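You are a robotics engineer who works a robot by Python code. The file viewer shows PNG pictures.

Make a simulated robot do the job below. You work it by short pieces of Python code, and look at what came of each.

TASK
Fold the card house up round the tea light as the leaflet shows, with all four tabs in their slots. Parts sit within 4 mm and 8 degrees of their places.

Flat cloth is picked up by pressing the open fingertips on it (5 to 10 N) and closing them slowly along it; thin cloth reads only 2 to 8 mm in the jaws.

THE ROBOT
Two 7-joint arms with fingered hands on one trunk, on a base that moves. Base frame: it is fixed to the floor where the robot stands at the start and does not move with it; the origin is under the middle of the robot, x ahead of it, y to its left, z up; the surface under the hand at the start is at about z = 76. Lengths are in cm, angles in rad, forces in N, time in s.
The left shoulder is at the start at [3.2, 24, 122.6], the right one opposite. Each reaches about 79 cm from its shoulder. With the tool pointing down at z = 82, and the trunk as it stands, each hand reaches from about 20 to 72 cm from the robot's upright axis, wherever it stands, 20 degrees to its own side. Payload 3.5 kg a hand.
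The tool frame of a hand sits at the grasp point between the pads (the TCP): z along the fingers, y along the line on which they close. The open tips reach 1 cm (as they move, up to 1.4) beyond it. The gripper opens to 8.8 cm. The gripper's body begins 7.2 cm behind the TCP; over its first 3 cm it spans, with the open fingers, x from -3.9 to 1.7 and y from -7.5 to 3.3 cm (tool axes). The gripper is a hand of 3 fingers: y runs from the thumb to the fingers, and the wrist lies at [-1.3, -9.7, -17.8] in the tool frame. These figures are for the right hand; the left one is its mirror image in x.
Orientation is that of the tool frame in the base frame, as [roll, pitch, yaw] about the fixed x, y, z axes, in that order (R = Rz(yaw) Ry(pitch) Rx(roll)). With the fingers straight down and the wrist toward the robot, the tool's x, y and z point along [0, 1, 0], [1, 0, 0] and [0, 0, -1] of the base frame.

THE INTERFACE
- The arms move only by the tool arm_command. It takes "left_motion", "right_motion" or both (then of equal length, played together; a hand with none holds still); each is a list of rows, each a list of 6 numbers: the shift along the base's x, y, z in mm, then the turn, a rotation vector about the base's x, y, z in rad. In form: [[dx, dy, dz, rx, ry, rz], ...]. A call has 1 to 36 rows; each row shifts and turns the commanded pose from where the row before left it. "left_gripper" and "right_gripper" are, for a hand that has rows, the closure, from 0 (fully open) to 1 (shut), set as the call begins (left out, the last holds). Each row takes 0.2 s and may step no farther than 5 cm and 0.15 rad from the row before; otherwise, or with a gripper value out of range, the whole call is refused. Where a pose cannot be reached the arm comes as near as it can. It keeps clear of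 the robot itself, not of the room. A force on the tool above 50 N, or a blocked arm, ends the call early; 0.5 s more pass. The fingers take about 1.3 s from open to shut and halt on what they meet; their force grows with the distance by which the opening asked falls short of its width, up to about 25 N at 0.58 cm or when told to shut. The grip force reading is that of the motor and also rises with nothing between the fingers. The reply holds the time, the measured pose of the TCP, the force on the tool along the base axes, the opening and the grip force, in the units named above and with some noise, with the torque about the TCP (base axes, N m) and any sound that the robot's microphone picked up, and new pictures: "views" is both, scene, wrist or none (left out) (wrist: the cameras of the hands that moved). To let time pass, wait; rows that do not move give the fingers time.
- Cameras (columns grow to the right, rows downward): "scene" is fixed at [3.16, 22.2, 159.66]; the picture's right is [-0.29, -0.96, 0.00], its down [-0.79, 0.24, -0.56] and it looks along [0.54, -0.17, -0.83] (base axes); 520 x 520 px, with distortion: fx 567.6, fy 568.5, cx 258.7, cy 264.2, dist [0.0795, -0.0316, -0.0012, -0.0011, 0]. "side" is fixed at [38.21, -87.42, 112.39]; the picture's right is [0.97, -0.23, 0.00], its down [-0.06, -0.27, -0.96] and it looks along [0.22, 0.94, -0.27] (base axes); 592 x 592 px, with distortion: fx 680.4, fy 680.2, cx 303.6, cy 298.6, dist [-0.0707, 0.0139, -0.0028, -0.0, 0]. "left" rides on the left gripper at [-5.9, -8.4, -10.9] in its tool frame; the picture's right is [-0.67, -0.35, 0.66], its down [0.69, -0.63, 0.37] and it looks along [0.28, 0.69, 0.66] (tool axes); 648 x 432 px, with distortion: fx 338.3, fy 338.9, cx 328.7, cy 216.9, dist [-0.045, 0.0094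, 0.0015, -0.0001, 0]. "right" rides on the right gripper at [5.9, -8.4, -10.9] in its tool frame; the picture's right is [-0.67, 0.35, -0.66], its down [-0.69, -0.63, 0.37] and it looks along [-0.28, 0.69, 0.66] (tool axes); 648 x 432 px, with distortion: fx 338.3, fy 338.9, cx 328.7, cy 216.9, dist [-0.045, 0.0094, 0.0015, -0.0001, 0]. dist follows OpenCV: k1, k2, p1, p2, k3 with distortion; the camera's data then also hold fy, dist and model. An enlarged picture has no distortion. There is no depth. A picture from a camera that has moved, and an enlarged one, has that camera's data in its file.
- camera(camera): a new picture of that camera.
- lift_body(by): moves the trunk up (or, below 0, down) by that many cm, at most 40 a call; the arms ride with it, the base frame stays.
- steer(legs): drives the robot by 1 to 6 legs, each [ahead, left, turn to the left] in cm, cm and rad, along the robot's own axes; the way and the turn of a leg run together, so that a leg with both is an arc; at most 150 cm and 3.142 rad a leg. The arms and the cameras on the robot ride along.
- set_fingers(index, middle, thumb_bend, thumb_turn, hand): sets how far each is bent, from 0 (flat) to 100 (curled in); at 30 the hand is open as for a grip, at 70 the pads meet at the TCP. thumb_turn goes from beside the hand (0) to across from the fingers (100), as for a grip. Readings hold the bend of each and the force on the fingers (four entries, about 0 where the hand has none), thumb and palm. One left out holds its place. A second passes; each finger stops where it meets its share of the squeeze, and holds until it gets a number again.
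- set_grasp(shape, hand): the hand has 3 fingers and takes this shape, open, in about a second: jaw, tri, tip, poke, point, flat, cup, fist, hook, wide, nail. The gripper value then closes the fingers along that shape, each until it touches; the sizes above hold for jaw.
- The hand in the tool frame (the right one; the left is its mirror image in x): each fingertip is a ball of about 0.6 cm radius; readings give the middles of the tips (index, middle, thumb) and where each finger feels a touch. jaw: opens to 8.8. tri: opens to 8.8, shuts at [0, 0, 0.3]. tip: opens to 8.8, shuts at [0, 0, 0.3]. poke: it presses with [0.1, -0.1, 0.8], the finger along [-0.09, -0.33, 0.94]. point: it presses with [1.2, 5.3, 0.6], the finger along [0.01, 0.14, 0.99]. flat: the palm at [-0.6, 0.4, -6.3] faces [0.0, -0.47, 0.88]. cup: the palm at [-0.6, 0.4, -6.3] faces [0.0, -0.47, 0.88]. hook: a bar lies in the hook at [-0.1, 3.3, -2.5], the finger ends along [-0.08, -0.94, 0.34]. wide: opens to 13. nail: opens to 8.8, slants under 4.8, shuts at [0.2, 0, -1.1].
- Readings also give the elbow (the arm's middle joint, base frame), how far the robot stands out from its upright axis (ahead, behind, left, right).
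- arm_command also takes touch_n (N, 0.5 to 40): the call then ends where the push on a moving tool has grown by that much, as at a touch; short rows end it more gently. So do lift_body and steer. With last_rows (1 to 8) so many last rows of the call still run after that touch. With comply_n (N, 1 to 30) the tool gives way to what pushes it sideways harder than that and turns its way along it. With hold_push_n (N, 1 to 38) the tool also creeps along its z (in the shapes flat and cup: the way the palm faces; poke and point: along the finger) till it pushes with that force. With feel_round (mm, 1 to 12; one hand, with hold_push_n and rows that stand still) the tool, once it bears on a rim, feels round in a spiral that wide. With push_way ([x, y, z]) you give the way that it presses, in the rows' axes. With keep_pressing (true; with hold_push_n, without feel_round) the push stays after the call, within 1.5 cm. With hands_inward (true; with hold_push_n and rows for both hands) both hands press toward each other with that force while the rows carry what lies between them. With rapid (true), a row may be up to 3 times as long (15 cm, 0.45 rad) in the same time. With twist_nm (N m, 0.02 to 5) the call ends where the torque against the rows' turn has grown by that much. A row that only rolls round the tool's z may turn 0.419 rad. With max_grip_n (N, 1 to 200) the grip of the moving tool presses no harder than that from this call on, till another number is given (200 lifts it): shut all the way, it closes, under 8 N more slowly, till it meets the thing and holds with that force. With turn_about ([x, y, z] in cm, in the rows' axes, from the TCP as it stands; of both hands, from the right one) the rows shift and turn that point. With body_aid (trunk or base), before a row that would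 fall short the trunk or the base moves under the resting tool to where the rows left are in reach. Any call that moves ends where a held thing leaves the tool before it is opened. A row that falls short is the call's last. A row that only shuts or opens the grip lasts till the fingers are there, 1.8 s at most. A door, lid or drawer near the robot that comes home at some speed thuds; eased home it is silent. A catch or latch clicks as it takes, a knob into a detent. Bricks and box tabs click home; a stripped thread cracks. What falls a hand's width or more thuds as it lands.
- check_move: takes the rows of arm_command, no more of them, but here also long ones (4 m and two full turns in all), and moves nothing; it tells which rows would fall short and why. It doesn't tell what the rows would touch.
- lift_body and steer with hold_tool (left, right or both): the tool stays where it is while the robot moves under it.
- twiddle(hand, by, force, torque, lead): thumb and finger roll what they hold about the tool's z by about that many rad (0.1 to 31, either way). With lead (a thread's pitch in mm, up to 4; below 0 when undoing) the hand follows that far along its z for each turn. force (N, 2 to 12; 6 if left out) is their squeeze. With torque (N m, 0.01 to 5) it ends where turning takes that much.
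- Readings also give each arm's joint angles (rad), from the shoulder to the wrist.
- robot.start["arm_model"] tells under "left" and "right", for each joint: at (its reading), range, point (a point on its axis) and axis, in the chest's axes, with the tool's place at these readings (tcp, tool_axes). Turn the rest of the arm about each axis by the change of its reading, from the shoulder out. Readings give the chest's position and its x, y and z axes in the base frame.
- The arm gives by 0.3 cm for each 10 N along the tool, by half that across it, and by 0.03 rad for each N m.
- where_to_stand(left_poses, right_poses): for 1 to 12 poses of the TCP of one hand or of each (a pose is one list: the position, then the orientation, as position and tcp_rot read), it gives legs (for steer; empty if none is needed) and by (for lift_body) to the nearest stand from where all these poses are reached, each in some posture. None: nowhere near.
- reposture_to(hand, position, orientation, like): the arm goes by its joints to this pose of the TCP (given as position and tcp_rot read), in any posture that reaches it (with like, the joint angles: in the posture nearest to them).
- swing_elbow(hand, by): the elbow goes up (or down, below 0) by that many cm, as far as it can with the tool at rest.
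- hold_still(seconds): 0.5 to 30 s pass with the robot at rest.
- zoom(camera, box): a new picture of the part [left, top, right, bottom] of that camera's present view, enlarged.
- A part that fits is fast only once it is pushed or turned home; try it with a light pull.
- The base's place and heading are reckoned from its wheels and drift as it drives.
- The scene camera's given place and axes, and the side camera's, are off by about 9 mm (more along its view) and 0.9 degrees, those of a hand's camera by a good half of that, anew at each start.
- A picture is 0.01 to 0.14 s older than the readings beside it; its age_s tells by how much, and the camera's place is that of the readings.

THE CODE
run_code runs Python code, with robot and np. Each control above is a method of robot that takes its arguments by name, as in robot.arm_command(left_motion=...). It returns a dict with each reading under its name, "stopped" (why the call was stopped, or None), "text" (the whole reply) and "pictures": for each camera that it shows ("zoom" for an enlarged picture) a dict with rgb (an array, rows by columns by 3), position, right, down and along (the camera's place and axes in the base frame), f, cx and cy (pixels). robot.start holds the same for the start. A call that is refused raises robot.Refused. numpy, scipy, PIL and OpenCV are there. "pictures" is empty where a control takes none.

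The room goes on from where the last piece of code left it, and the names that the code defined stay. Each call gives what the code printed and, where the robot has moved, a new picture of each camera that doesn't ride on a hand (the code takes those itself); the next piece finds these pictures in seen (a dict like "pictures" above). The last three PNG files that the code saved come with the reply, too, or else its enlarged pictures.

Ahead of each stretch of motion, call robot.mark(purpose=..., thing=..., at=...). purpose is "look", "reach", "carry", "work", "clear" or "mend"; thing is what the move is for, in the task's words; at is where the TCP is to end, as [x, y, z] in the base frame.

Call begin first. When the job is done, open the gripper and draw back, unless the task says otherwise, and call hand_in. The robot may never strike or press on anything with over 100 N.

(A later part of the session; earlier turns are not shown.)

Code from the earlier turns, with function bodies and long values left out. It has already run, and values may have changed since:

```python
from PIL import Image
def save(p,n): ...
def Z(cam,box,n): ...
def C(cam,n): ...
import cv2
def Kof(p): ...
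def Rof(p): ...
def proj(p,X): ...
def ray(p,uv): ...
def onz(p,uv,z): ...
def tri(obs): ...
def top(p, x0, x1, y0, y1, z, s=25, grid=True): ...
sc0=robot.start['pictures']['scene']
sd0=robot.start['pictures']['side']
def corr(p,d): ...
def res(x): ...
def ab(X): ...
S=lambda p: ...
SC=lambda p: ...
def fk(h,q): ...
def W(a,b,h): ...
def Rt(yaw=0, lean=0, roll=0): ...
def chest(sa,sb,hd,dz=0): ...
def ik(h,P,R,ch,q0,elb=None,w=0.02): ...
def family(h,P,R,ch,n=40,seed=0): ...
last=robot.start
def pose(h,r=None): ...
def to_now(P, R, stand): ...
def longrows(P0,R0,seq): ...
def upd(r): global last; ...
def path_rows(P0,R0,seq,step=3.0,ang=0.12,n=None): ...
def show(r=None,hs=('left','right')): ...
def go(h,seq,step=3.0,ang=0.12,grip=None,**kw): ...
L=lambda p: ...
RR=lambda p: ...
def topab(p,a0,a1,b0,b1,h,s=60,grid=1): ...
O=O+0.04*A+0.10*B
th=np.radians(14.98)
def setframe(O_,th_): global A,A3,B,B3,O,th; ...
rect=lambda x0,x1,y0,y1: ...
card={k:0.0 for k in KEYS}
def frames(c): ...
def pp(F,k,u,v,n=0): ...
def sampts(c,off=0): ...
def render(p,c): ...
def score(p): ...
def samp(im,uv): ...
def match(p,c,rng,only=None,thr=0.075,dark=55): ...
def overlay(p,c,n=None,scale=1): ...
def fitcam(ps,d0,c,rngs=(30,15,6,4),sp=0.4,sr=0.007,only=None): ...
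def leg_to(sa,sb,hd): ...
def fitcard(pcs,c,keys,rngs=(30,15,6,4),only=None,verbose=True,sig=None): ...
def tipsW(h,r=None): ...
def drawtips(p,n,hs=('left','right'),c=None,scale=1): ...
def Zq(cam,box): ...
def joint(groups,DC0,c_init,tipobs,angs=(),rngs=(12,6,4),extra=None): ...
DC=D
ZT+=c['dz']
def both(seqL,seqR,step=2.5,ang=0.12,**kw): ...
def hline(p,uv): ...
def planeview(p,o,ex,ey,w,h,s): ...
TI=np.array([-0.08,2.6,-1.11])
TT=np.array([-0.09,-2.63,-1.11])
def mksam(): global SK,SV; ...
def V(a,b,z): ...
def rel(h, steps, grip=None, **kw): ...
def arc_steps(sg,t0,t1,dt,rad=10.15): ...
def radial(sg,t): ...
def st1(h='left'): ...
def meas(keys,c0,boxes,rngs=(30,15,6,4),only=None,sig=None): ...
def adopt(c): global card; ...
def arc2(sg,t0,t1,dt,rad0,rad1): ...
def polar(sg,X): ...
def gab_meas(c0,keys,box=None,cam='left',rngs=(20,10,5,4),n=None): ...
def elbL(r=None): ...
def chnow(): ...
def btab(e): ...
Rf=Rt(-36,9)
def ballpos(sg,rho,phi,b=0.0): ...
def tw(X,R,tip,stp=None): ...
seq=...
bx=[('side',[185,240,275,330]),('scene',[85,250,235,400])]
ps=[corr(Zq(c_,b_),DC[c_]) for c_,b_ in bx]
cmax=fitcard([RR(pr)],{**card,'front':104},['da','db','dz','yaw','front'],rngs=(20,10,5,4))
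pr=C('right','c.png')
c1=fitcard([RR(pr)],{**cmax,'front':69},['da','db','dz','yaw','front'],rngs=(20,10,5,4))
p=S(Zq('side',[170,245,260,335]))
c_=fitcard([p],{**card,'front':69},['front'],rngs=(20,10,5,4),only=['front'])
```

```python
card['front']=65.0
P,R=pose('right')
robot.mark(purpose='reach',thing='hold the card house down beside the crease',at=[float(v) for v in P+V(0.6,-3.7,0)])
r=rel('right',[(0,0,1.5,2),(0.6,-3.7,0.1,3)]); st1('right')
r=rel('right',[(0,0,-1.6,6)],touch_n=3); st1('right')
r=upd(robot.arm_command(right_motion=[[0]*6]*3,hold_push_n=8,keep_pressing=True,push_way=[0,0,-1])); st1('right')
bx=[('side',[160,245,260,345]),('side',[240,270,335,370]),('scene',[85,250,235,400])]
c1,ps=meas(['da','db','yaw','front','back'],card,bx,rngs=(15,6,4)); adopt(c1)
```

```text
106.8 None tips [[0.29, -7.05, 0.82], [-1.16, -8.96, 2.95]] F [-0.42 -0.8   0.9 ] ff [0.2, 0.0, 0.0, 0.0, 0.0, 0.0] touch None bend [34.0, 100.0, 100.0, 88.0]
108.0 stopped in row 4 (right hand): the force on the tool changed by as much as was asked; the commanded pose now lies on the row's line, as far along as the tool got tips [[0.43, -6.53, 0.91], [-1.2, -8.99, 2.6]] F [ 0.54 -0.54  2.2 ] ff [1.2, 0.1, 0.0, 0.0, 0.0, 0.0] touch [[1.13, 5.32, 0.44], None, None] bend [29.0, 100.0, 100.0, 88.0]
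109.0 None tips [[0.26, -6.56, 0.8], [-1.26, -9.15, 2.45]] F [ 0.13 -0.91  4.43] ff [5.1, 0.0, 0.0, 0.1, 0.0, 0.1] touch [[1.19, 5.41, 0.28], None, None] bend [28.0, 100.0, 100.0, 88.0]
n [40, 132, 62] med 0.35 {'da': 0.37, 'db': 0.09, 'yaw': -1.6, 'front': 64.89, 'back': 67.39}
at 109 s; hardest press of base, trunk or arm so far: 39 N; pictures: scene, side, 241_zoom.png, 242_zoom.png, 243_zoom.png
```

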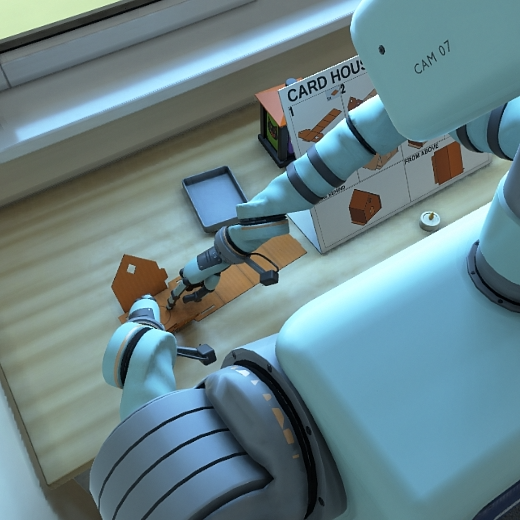

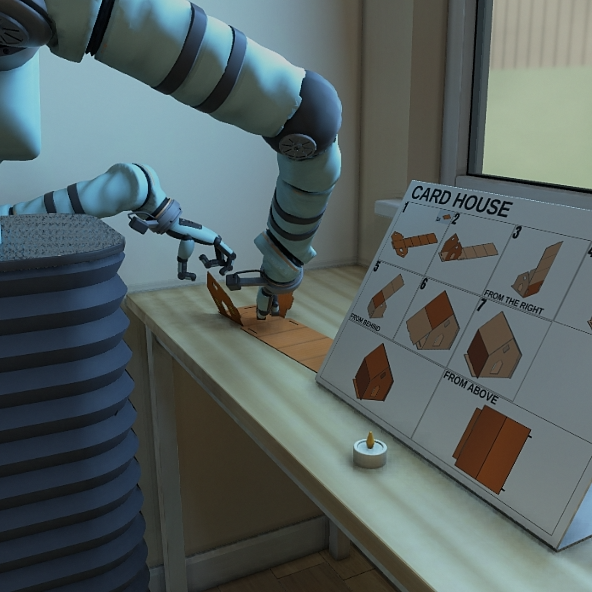

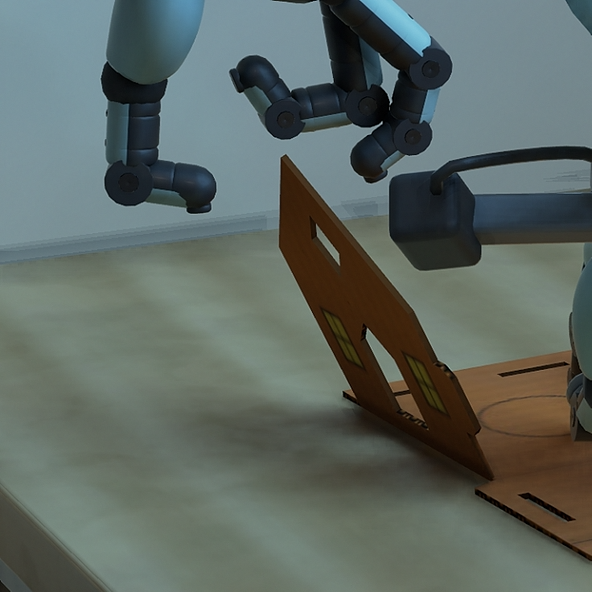

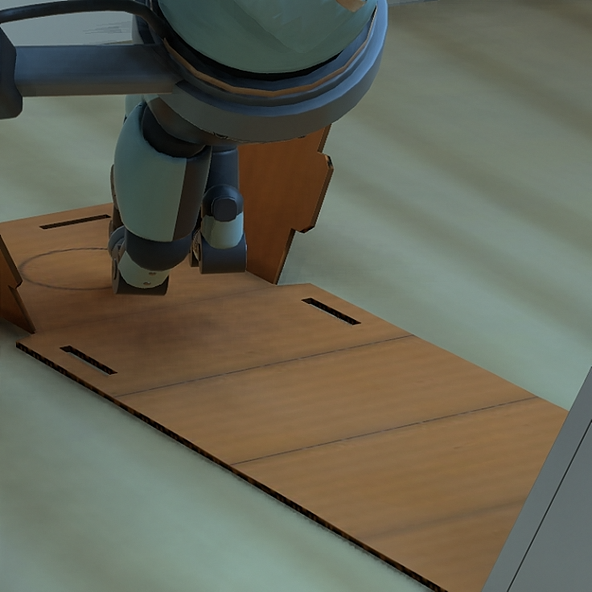

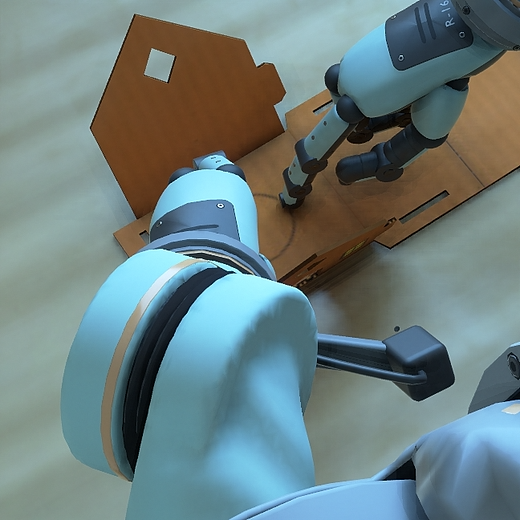

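```python
bx=[('side',[190,250,290,350]),('side',[250,280,345,375]),('scene',[100,225,320,400])]
ps=[corr(Zq(c_,b_),DC[c_]) for c_,b_ in bx]; pr=C('right','d.png')
c1=fitcard([RR(pr)],{**card,'da':0.2,'db':-3.8,'yaw':1.6},['da','db','yaw'],rngs=(40,20,10,5))
c1=fitcard(ps,c1,['da','db','yaw','front','back'],rngs=(20,10,5,4)); overlay(ps[2],c1,'a.png',1.5); overlay(RR(pr),c1,'b.png',1.5)
now=robot.camera(camera='scene')['pictures']['scene']
im=np.hstack([sc0['rgb'][150:300,170:350],now['rgb'][150:300,170:350]]).astype('uint8'); Image.fromarray(cv2.resize(im,None,fx=3,fy=3,interpolation=cv2.INTER_CUBIC)).save('c.png')
```

```text
n [204] med 0.82 {'da': 0.02, 'db': -4.26, 'yaw': -0.04}
n [177, 157, 352] med 0.42 {'da': -0.01, 'db': -4.06, 'yaw': 0.03, 'front': 64.96, 'back': 67.25}
at 109 s; hardest press of base, trunk or arm so far: 39 N; pictures: a.png, b.png, c.png
```

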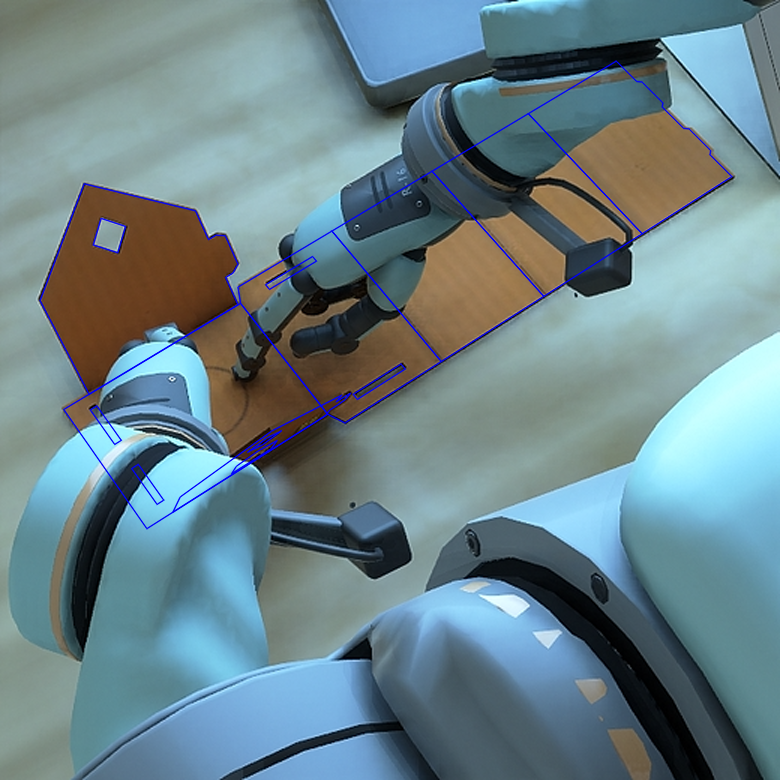

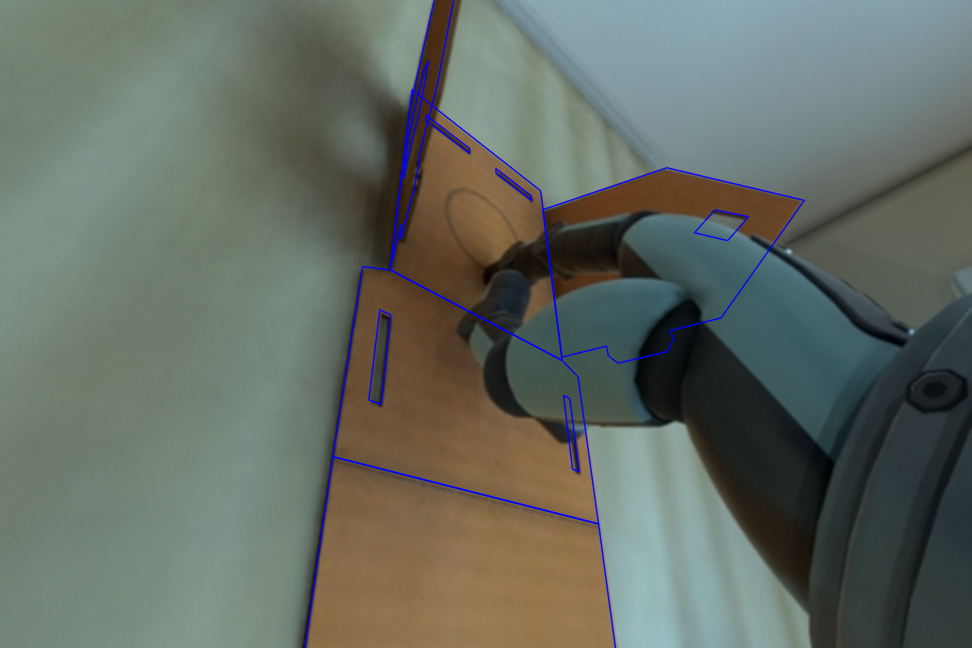

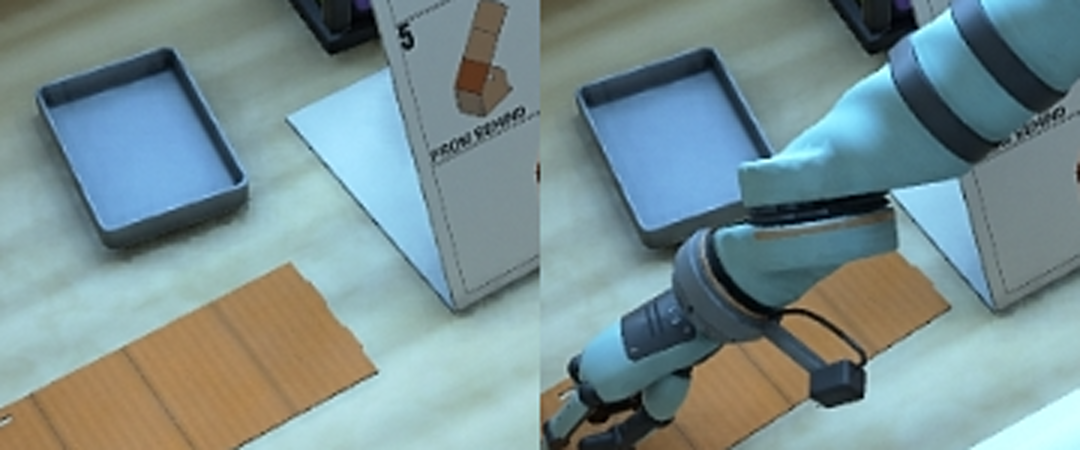

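```python
adopt(c1); show()
robot.mark(purpose='mend',thing='follow the shifted card house',at=[float(v) for v in pose('right')[0]+V(0,-4.2,1.5)])
r=rel('right',[(0,0,2.4,3)]); st1('right')
if r['right_finger forces'][0]<0.5 and tipsW('right')[0][2]-ZT>1.6:
    x,y,hd=last['robot x, y, heading']; d=V(0.0,-4.4,0)
    r=upd(robot.steer(legs=[[float(d[:2]@[np.cos(hd),np.sin(hd)])-0.4,float(d[:2]@[-np.sin(hd),np.cos(hd)]),0.0]])); show(); print(r['robot x, y, heading'],elbL())
pr=C('right','b.png'); pl=C('left','c.png')
cR=fitcard([RR(pr)],card,['da','db','dz','yaw'],rngs=(25,12,5,4)); cL=fitcard([L(pl)],card,['da','db','dz','yaw'],rngs=(25,12,5,4))
overlay(RR(pr),cR,'b.png',1.5); overlay(L(pl),cL,'c.png',1.5)
```

```text
t 109.0 stopped: None []
  left tcp [-6.74  3.11  7.15] F(a,b,z) [-0.8 -0.5  0.5] open 3.97 ff [0.0, 0.1, 0.0, 0.1, 0.1, 0.0] elbow [-43.45  19.2   93.16] q [-0.17  0.23 -0.27  2.17  0.48 -1.3   0.44]
    tips [[-4.56, 2.24, 8.4], [-7.28, 4.1, 10.99], [-9.43, 4.02, 8.04]] bend [60.0, 93.0, 39.0, 100.0]
  right tcp [-1.05 -7.98 -0.  ] F(a,b,z) [ 0.4 -2.3  5.5] open 0.0 ff [5.1, 0.0, 0.0, 0.1, 0.0, 0.1] elbow [-14.61 -38.45 111.8 ] q [ 1.25  0.31 -1.89  1.24 -2.31  0.14 -2.6 ]
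    tips [[0.08, -2.59, 0.8], [-0.8, -9.38, 4.78], [-1.37, -5.23, 2.45]] bend [28.0, 100.0, 100.0, 88.0]
110.1 None tips [[0.15, -2.67, 2.73], [-1.34, -5.11, 4.59]] F [ 0.57  0.11 -0.6 ] ff [0.0, 0.1, 0.0, 0.0, 0.0, 0.0] touch None bend [29.0, 100.0, 100.0, 88.0]
t 111.5 stopped: None []
  left tcp [-7.06 -1.28  7.06] F(a,b,z) [-0.3  0.3 -0.7] open 3.97 ff [0.0, 0.0, 0.1, 0.0, 0.0, 0.0] elbow [-44.04  14.92  93.02] q [-0.17  0.23 -0.27  2.17  0.48 -1.3   0.44]
    tips [[-4.88, -2.15, 8.31], [-7.6, -0.3, 10.9], [-9.75, -0.38, 7.95]] bend [60.0, 93.0, 39.0, 100.0]
  right tcp [ -1.34 -12.28   2.2 ] F(a,b,z) [-0.   1.1  0.7] open 0.0 ff [0.1, 0.1, 0.0, 0.0, 0.1, 0.0] elbow [-14.83 -43.56 112.99] q [ 1.29  0.36 -1.86  1.33 -2.35  0.21 -2.6 ]
    tips [[-0.16, -7.07, 2.77], [-1.09, -13.64, 6.99], [-1.65, -9.51, 4.63]] bend [29.0, 100.0, 100.0, 88.0]
[18.12, -3.32, 0.258] 7.3
n [300] med 0.39 {'da': 0.12, 'db': 0.24, 'dz': -0.16, 'yaw': -0.13}
n [190] med 0.28 {'da': 0.25, 'db': 0.05, 'dz': -0.08, 'yaw': -0.03}
at 112 s; hardest press of base, trunk or arm so far: 39 N; pictures: scene, side, b.png, c.png
```

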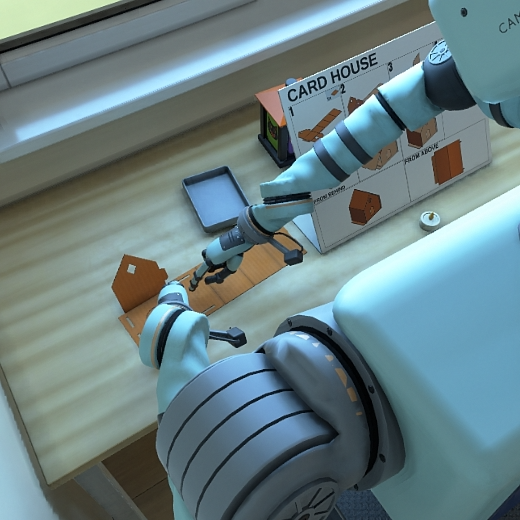

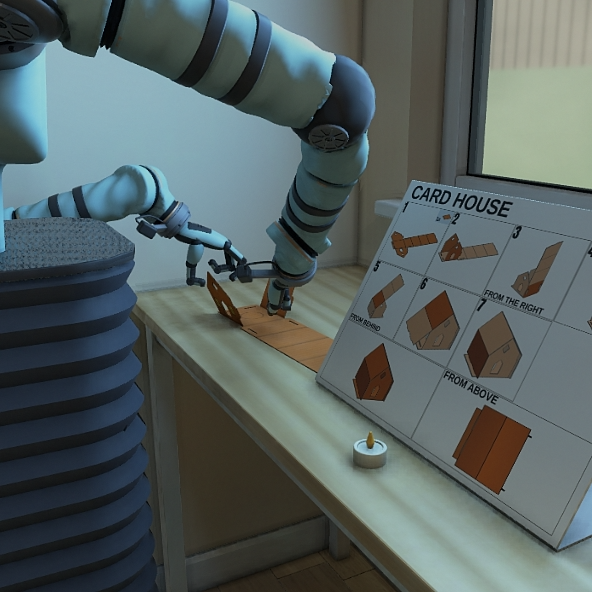

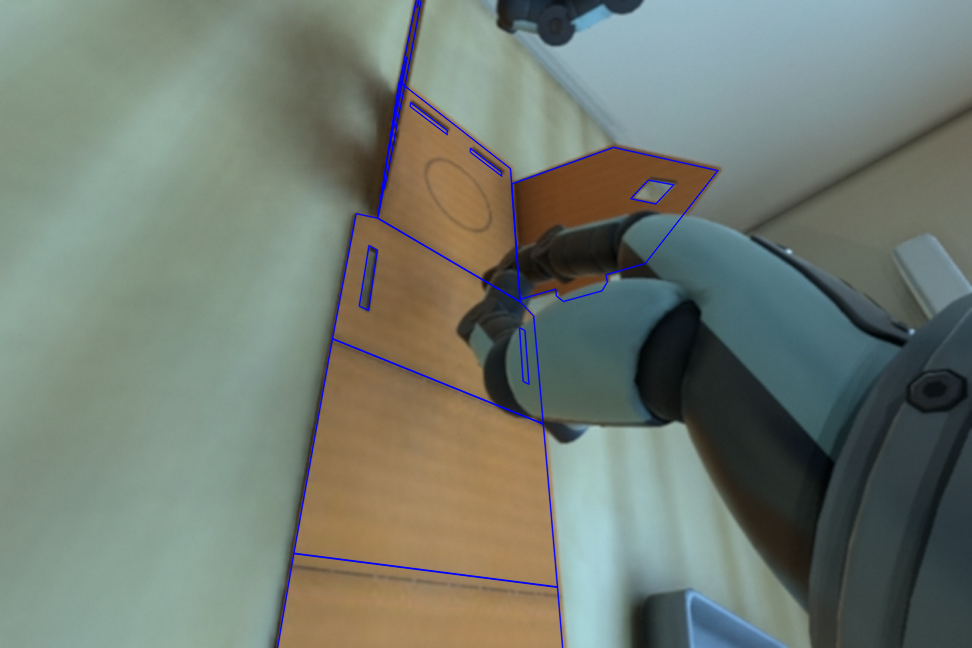

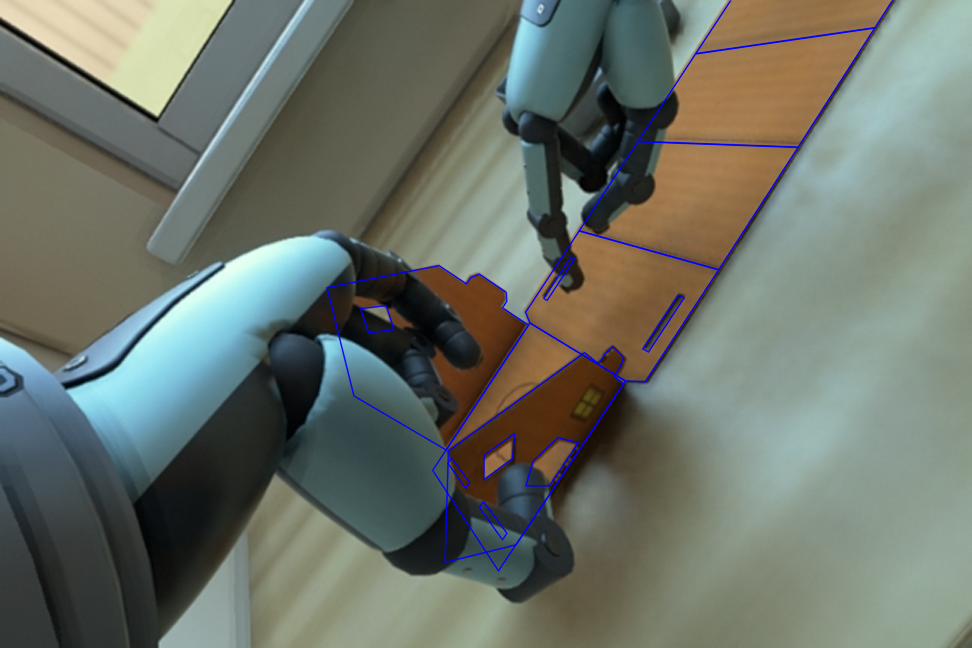

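```python
off=V(0.17,0.13,-0.08)
for cam,p in (('side',sd0),('scene',sc0)): DC[cam]=DC[cam]+np.r_[Rof(p)@off,0,0,0]
setframe(O+off[:2],th); ZT+=off[2]
robot.mark(purpose='work',thing='hold the card house down beside the crease',at=[float(v) for v in pose('right')[0]+V(0.3,0.5,-2)])
r=rel('right',[(0.3,0.5,-1.3,1),(0,0,-1.2,5)],touch_n=3); st1('right')
r=upd(robot.arm_command(right_motion=[[0]*6]*4,hold_push_n=8,keep_pressing=True,push_way=[0,0,-1])); st1('right')
def lean_f(phi): return float(np.interp(phi,[58,95,125],[8,12,30]))
def sweep(sg,phis,rho,Rfun,tip,b=0.0,**kw):
    return go('left',[tw(ballpos(sg,rho,p_,b),Rfun(p_),tip) for p_ in phis],step=2.0,ang=0.14,**kw)
Rff=lambda p_: Rt(-19,lean_f(p_))
robot.mark(purpose='work',thing='overfold the front gable',at=[float(v) for v in ballpos(-1,9.15,126)-Rff(126)@TT])
r=sweep(-1,[60,68,77,86,95,103,110,116,121,125],9.15,Rff,TT); st1(); print(elbL(),polar(-1,tipsW('left')[2]))
def angles(c0,keys,cams,n=None,rngs=(25,12,6,4)):
    out=[]
    for i,(cam,box) in enumerate(cams):
        p=corr(Zq(cam,box) if box else robot.camera(camera=cam)['pictures'][cam],DC[cam]); print(cam,end=' ')
        ks=(['da','db','dz','yaw','tilta','tiltb'] if cam in('left','right') else ['da','db','yaw'])+keys
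        c=fitcard([p],c0,ks,rngs=rngs,sig={'tilta':0.3,'tiltb':0.3,'da':0.5,'db':0.5,'dz':0.2}); out.append(c)
        if n: overlay(p,c,'abc'[i]+'.png',1.5)
    return out
cs=angles({**card,'front':130},['front'],[('right',[100,0,560,306]),('side',[200,250,300,350])],n=1)
```

```text
113.7 stopped in row 6 (right hand): the force on the tool changed by as much as was asked; the commanded pose now lies on the row's line, as far along as the tool got tips [[-0.1, -6.5, 0.79], [-1.54, -8.98, 2.61]] F [-0.67 -0.39  0.4 ] ff [1.2, 0.1, 0.0, 0.1, 0.0, 0.0] touch [[1.2, 5.3, 0.47], None, None] bend [28.0, 100.0, 100.0, 88.0]
114.7 None tips [[-0.1, -6.49, 0.81], [-1.54, -9.15, 2.53]] F [-0.42 -0.76  3.67] ff [7.4, 0.0, 0.0, 0.0, 0.1, 0.0] touch [[1.32, 5.53, 0.32], None, None] bend [28.0, 100.0, 100.0, 88.0]
117.9 None tips [[5.34, -1.65, 10.07], [1.1, -0.11, 7.65]] F [-0.09  0.03  0.2 ] ff [0.0, 0.0, 0.0, 0.0, 0.5, 0.1] touch [None, None, [0.32, -2.3, -0.39]] bend [60.0, 93.0, 39.0, 100.0]
8.6 (np.float64(9.100525082078418), np.float64(123.93206633048291))
right n [270] med 0.37 {'da': -0.08, 'db': -0.06, 'dz': 0.03, 'yaw': 0.05, 'tilta': 0.16, 'tiltb': -0.19, 'front': 131.84}
side n [168] med 0.37 {'da': -0.03, 'db': 0.03, 'yaw': 0.1, 'front': 131.42}
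at 118 s; hardest press of base, trunk or arm so far: 39 N; pictures: scene, side, a.png, b.png
```

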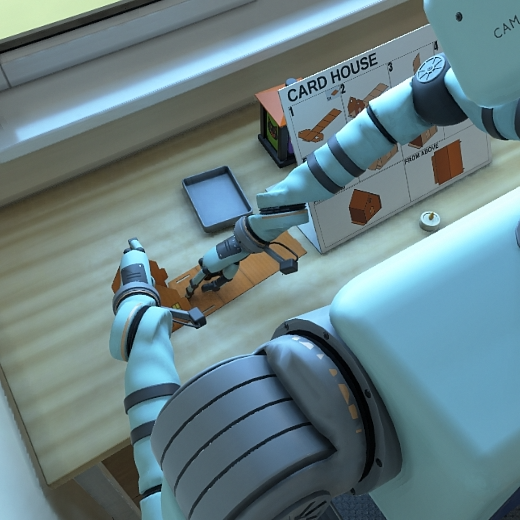

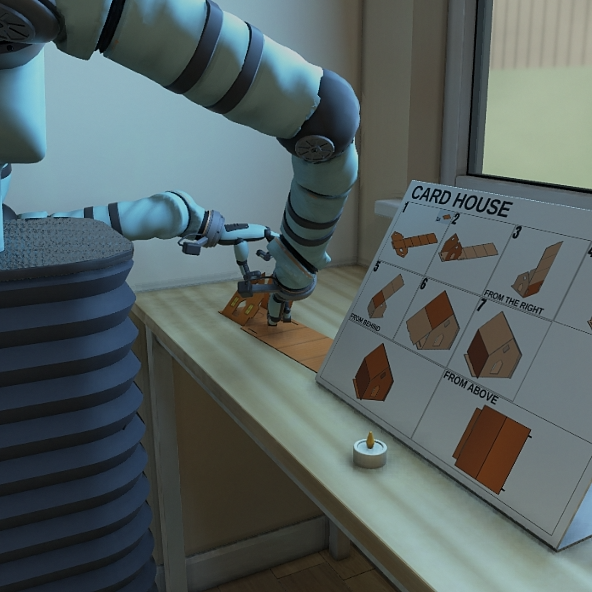

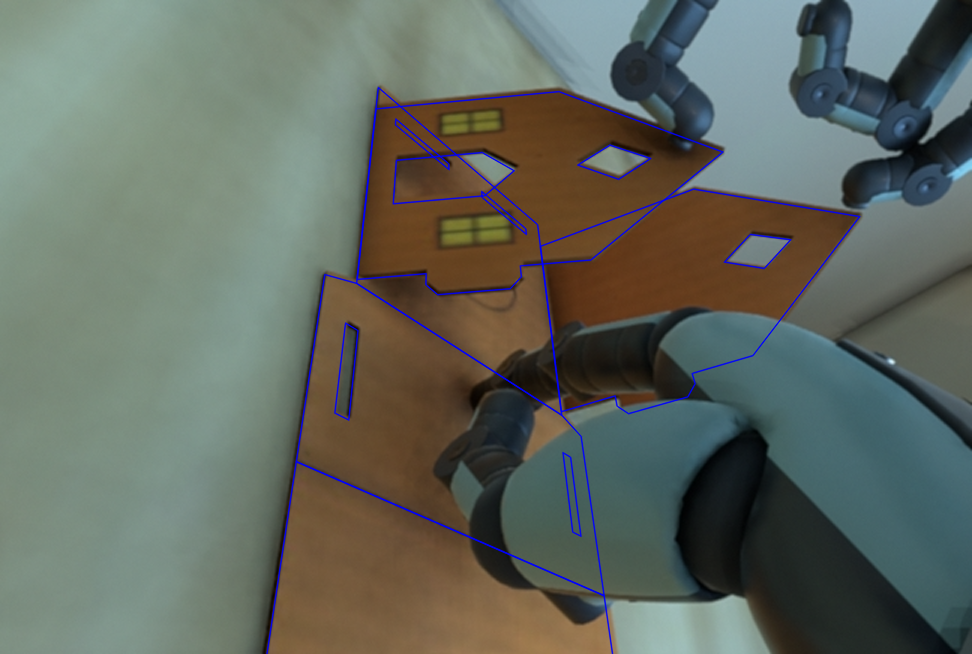

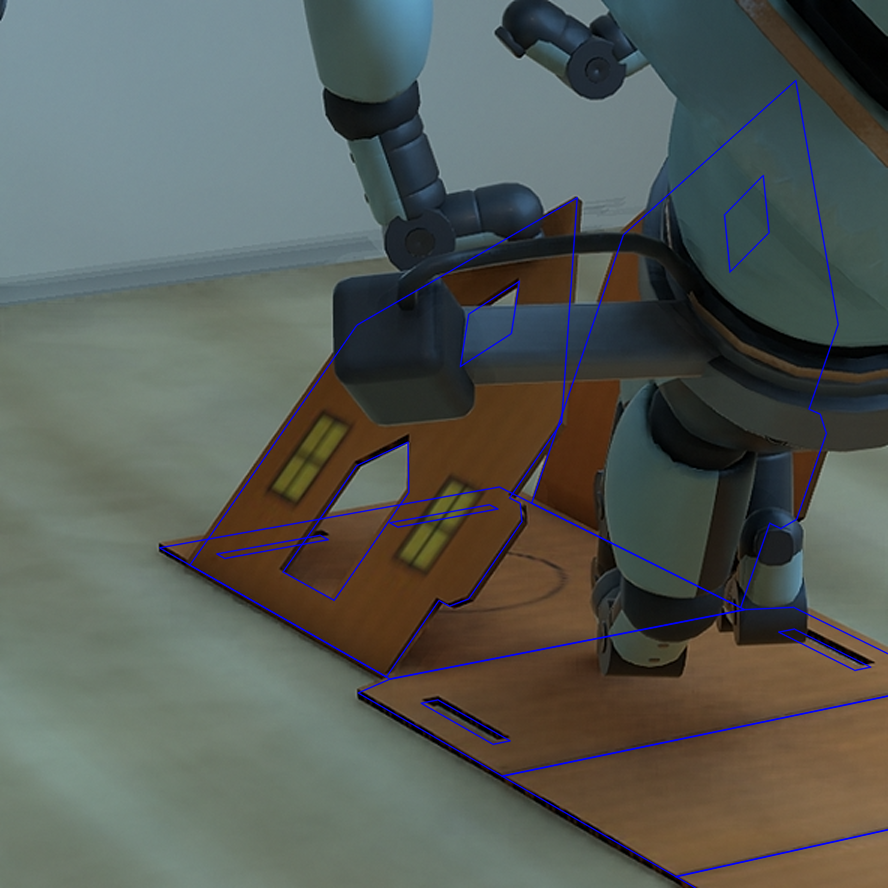

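```python
Rc30=Rt(-19,30)
r=rel('left',arc2(-1,124,77,8,9.12,9.12)); st1(); print(elbL(),polar(-1,tipsW('left')[2]))
cs=angles({**card,'front':88},['front'],[('right',[100,0,560,306]),('side',[190,250,290,350]),('left',[300,60,648,400])],n=1)
```

```text
119.5 None tips [[-1.74, -1.59, 11.36], [-6.0, -0.02, 9.01]] F [ 0.15 -0.48 -0.1 ] ff [0.1, 0.1, 0.1, 0.1, 0.0, 0.0] touch None bend [60.0, 93.0, 39.0, 100.0]
8.1 (np.float64(9.1367979243188), np.float64(77.22728942253082))
right n [218] med 0.29 {'da': -0.18, 'db': 0.06, 'dz': 0.06, 'yaw': -0.27, 'tilta': -0.15, 'tiltb': -0.39, 'front': 90.74}
side n [177] med 0.41 {'da': -0.02, 'db': 0.03, 'yaw': 0.03, 'front': 90.6}
left n [237] med 0.28 {'da': -0.07, 'db': -0.0, 'dz': 0.23, 'yaw': 0.18, 'tilta': 0.3, 'tiltb': 0.46, 'front': 85.57}
at 120 s; hardest press of base, trunk or arm so far: 39 N; pictures: scene, side, a.png, b.png, c.png
```

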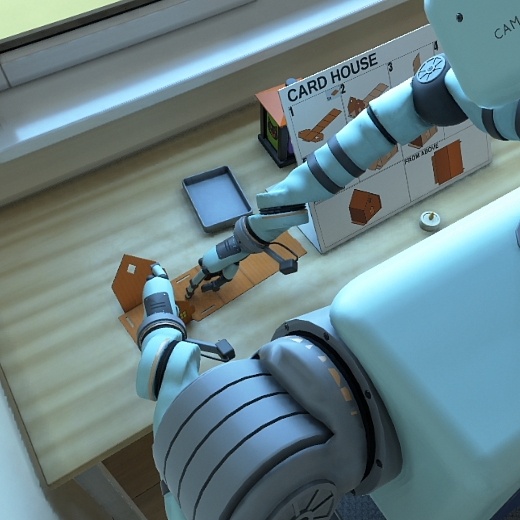

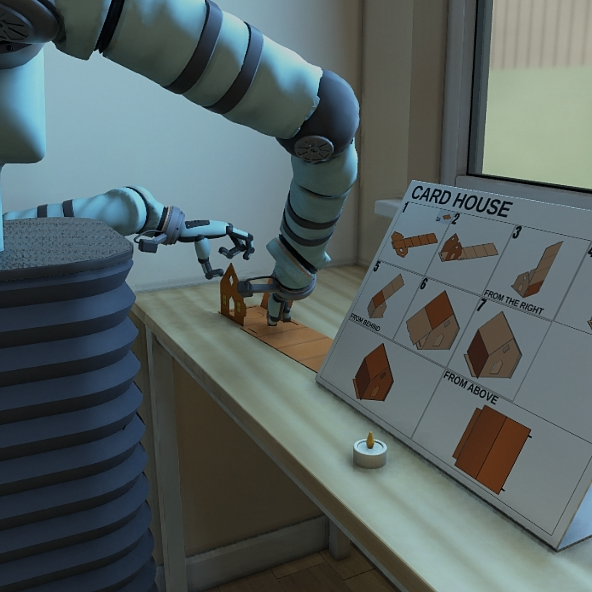

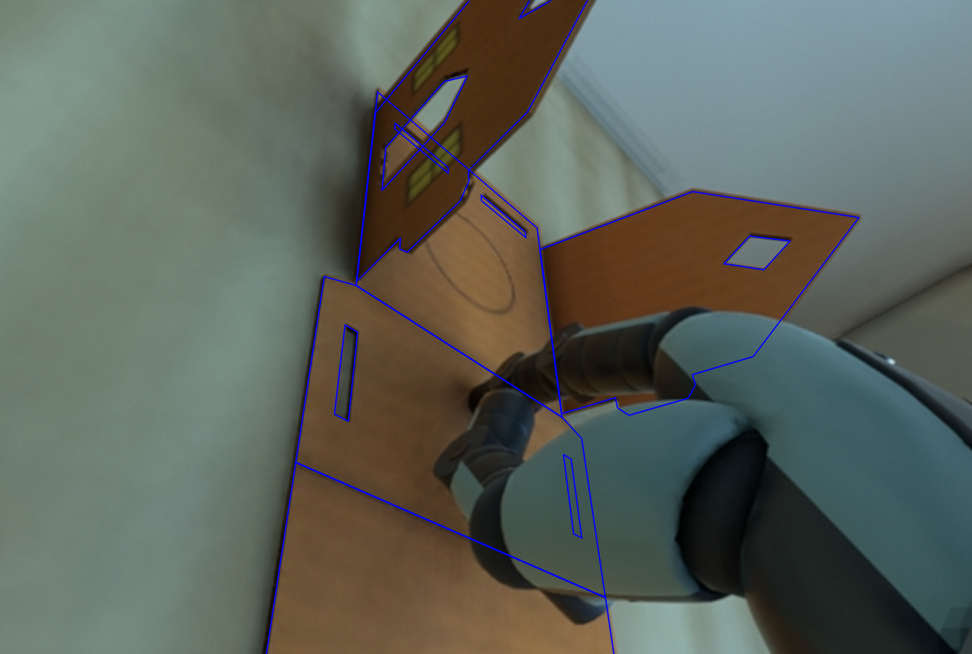

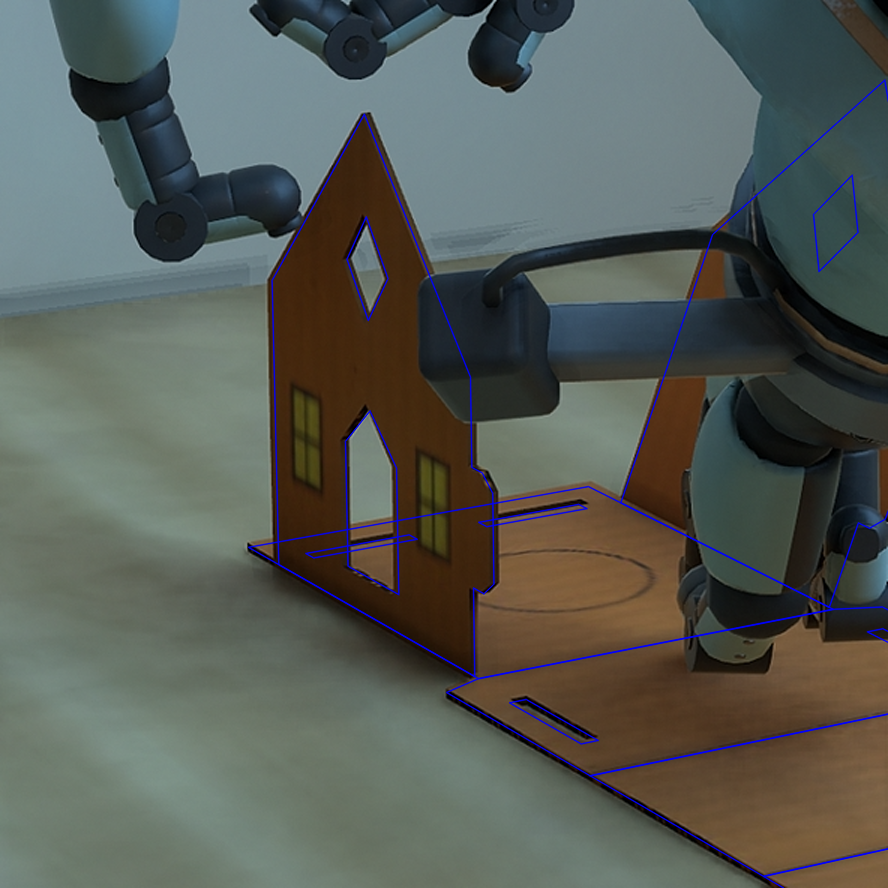

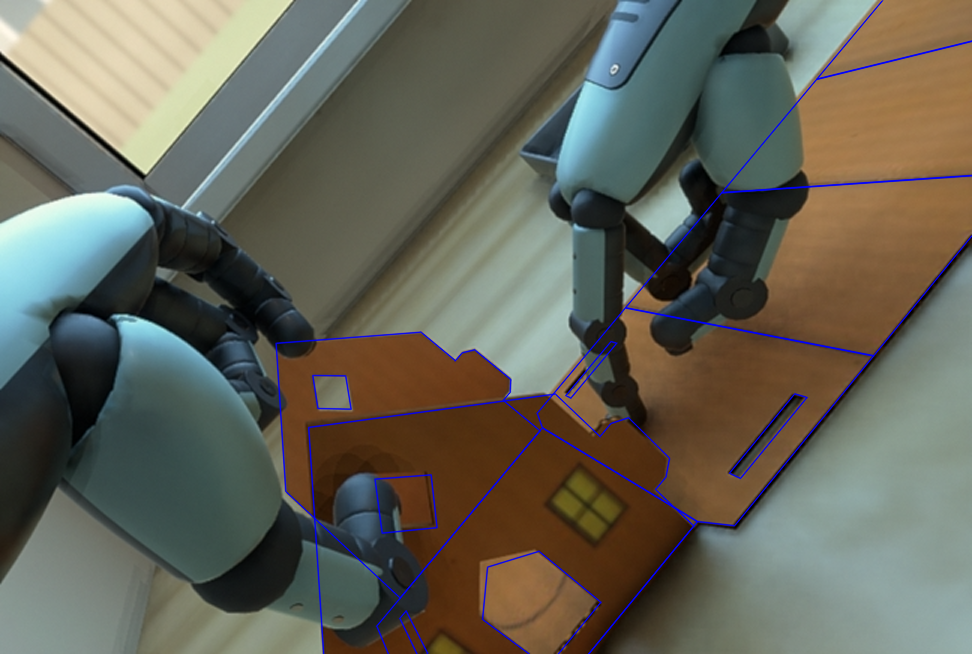

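```python
card['front']=90.65; card['back']=67.8
def lean_b(phi): return float(np.interp(phi,[80,120],[-11,-33]))
Rbb=lambda p_: Rt(-22,lean_b(p_))
seq=[tw(W(-6,0.3,11.7),Rt(-19,23),TT),tw(W(1,1.5,12),Rt(-20,4),TT),tw(W(8.6,0,11.3),Rt(-22,-9),TI),tw(W(9.5,0,9.8),Rbb(60),TI),tw(ballpos(1,9.2,58),Rbb(60),TI)]
seq2=[tw(ballpos(1,9.2,p_),Rbb(p_),TI) for p_ in (66,75,84,93,101,108,114,119)]
print(robot.check_move(left_motion=path_rows(*pose('left'),seq+seq2,2.5,0.14))['text'][:200])
robot.mark(purpose='reach',thing='back gable',at=[float(v) for v in seq[-1][0]])
r=go('left',seq,step=2.5,ang=0.12); st1(); print(elbL())
robot.mark(purpose='work',thing='overfold the back gable',at=[float(v) for v in seq2[-1][0]])
r=go('left',seq2,step=2.0,ang=0.14); st1(); print(elbL(),polar(1,tipsW('left')[0]))
cs=angles({**card,'back':125},['back','front'],[('right',[100,0,560,306]),('left',[250,60,648,400])],n=1)
```

```text
every row is in reach
left fingertips at the last pose, as now bent (base frame): [[54.9, 26.3, 84.0], [54.1, 27.2, 88.0], [50.6, 26.6, 86.8]]
121.7 None tips [[8.74, 0.08, 7.56], [4.19, 2.06, 8.78]] F [ 0.83  0.23 -0.2 ] ff [0.0, 0.1, 0.0, 0.0, 0.0, 0.0] touch None bend [60.0, 93.0, 39.0, 100.0]
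8.0
124.5 None tips [[-0.47, 0.11, 8.23], [-4.48, 1.74, 11.16]] F [-0.26 -0.44  0.7 ] ff [0.4, 0.1, 0.0, 0.0, 0.0, 0.0] touch [[-0.32, 2.4, -0.41], None, None] bend [59.0, 93.0, 39.0, 100.0]
6.6 (np.float64(9.26881197333394), np.float64(118.69223900678857))
right n [212] med 0.34 {'da': -0.18, 'db': -0.0, 'dz': 0.06, 'yaw': -0.2, 'tilta': 0.22, 'tiltb': 0.43, 'back': 123.71, 'front': 89.53}
left n [265] med 0.32 {'da': -0.11, 'db': -0.01, 'dz': -0.02, 'yaw': -0.08, 'tilta': -0.09, 'tiltb': 0.23, 'back': 499.58, 'front': 90.33}
at 125 s; hardest press of base, trunk or arm so far: 39 N; pictures: scene, side, a.png, b.png
```

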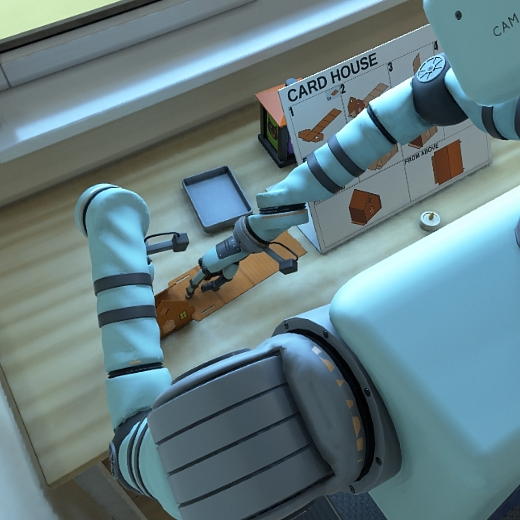

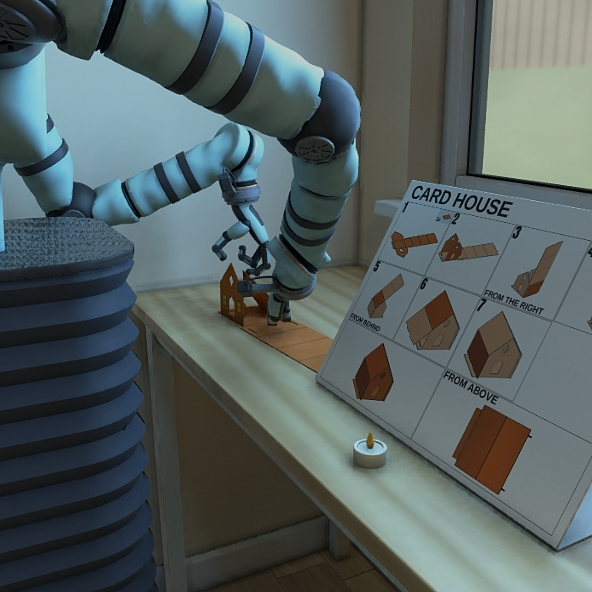

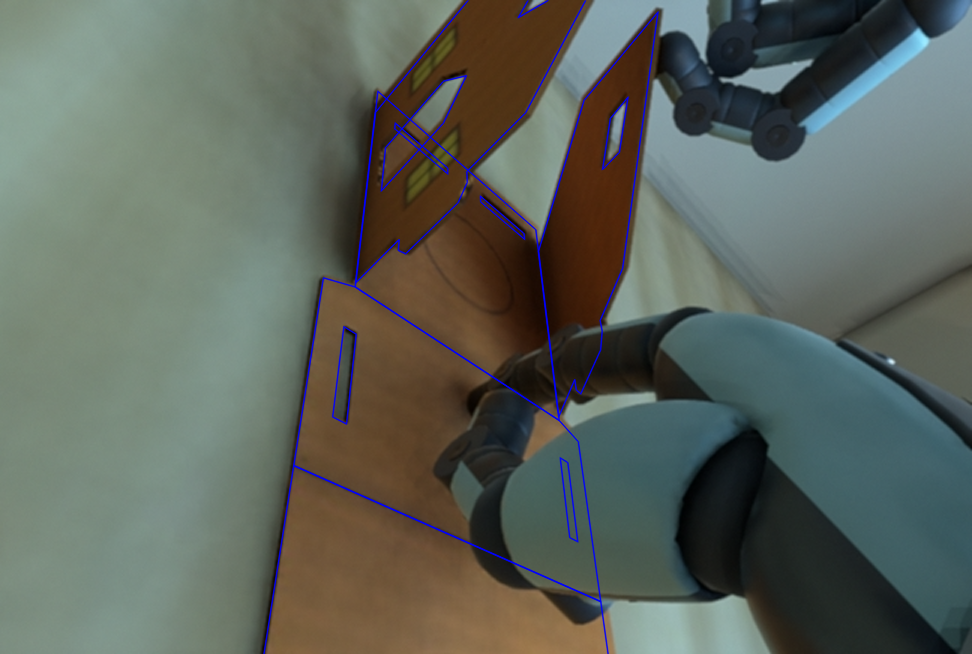

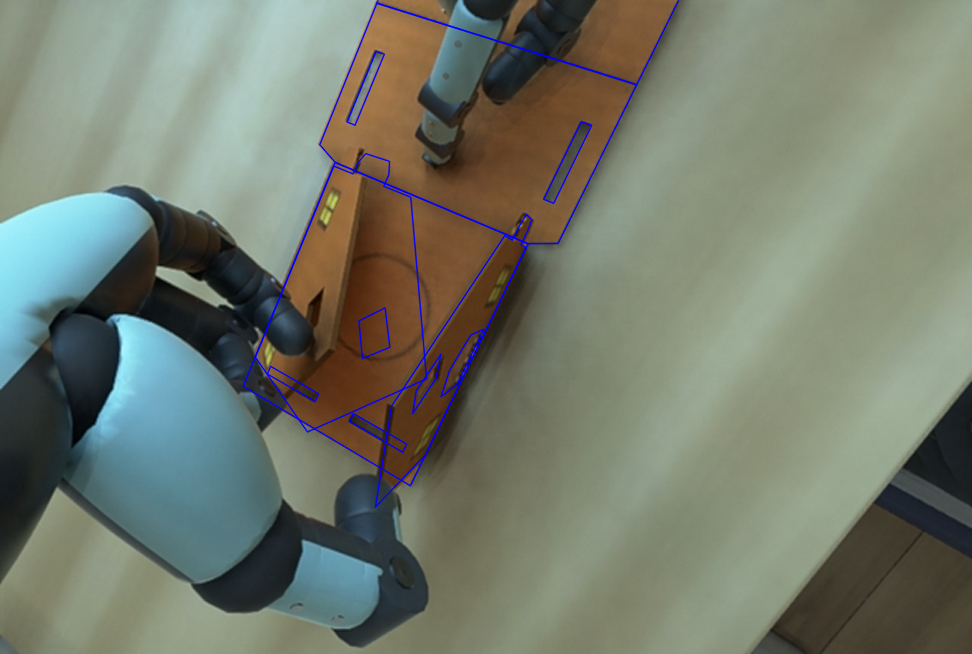

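```python
r=rel('left',arc2(1,118.7,123.3,2.5,9.25,9.25)); st1()
p=RR(Zq('right',[100,0,560,306])); c=fitcard([p],{**card,'back':128},['da','db','dz','yaw','back','front'],rngs=(15,6,4))
r=go('left',[tw(ballpos(1,9.2,p_),Rt(-22,l_),TI) for p_,l_ in ((115,-30),(106,-25),(97,-19),(88,-13),(77,-8))],step=2.0,ang=0.14); st1(); print(elbL())
p=RR(Zq('right',[100,0,560,306])); c=fitcard([p],{**card,'back':90},['da','db','dz','yaw','back','front'],rngs=(25,12,6,4)); overlay(p,c,'a.png',1.5)
p=L(Zq('left',[250,60,648,400])); c=fitcard([p],{**card,'back':90},['da','db','dz','yaw','back','front'],rngs=(25,12,6,4),sig={'back':3,'front':3}); overlay(p,c,'b.png',1.5)
p=SC(Zq('scene',[100,235,220,355])); c=fitcard([p],{**card,'back':90},['da','db','yaw','back'],rngs=(25,12,6,4),sig={'back':3}); overlay(p,c,'c.png',1.5)
```

```text
125.4 None tips [[-1.08, 0.12, 8.06], [-5.08, 1.75, 10.99]] F [ 0.72 -0.37  0.  ] ff [0.4, 0.0, 0.0, 0.0, 0.0, 0.0] touch [[-0.31, 2.49, -0.37], None, None] bend [59.0, 93.0, 39.0, 100.0]
n [194] med 0.45 {'da': -0.15, 'db': 0.1, 'dz': 0.03, 'yaw': -0.32, 'back': 127.67, 'front': 90.19}
127.0 None tips [[6.25, 0.09, 8.86], [1.46, 2.15, 9.77]] F [-0.49  0.71  0.4 ] ff [0.0, 0.0, 0.0, 0.1, 0.0, 0.0] touch None bend [59.0, 93.0, 39.0, 100.0]
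9.9
n [219] med 0.29 {'da': -0.19, 'db': 0.05, 'dz': 0.06, 'yaw': -0.18, 'back': 88.41, 'front': 90.26}
n [306] med 0.27 {'da': -0.01, 'db': -0.17, 'dz': -0.09, 'yaw': -0.15, 'back': 89.35, 'front': 94.25}
n [185] med 0.41 {'da': -0.01, 'db': -0.02, 'yaw': -0.26, 'back': 88.78}
at 127 s; hardest press of base, trunk or arm so far: 39 N; pictures: scene, side, a.png, b.png, c.png
```

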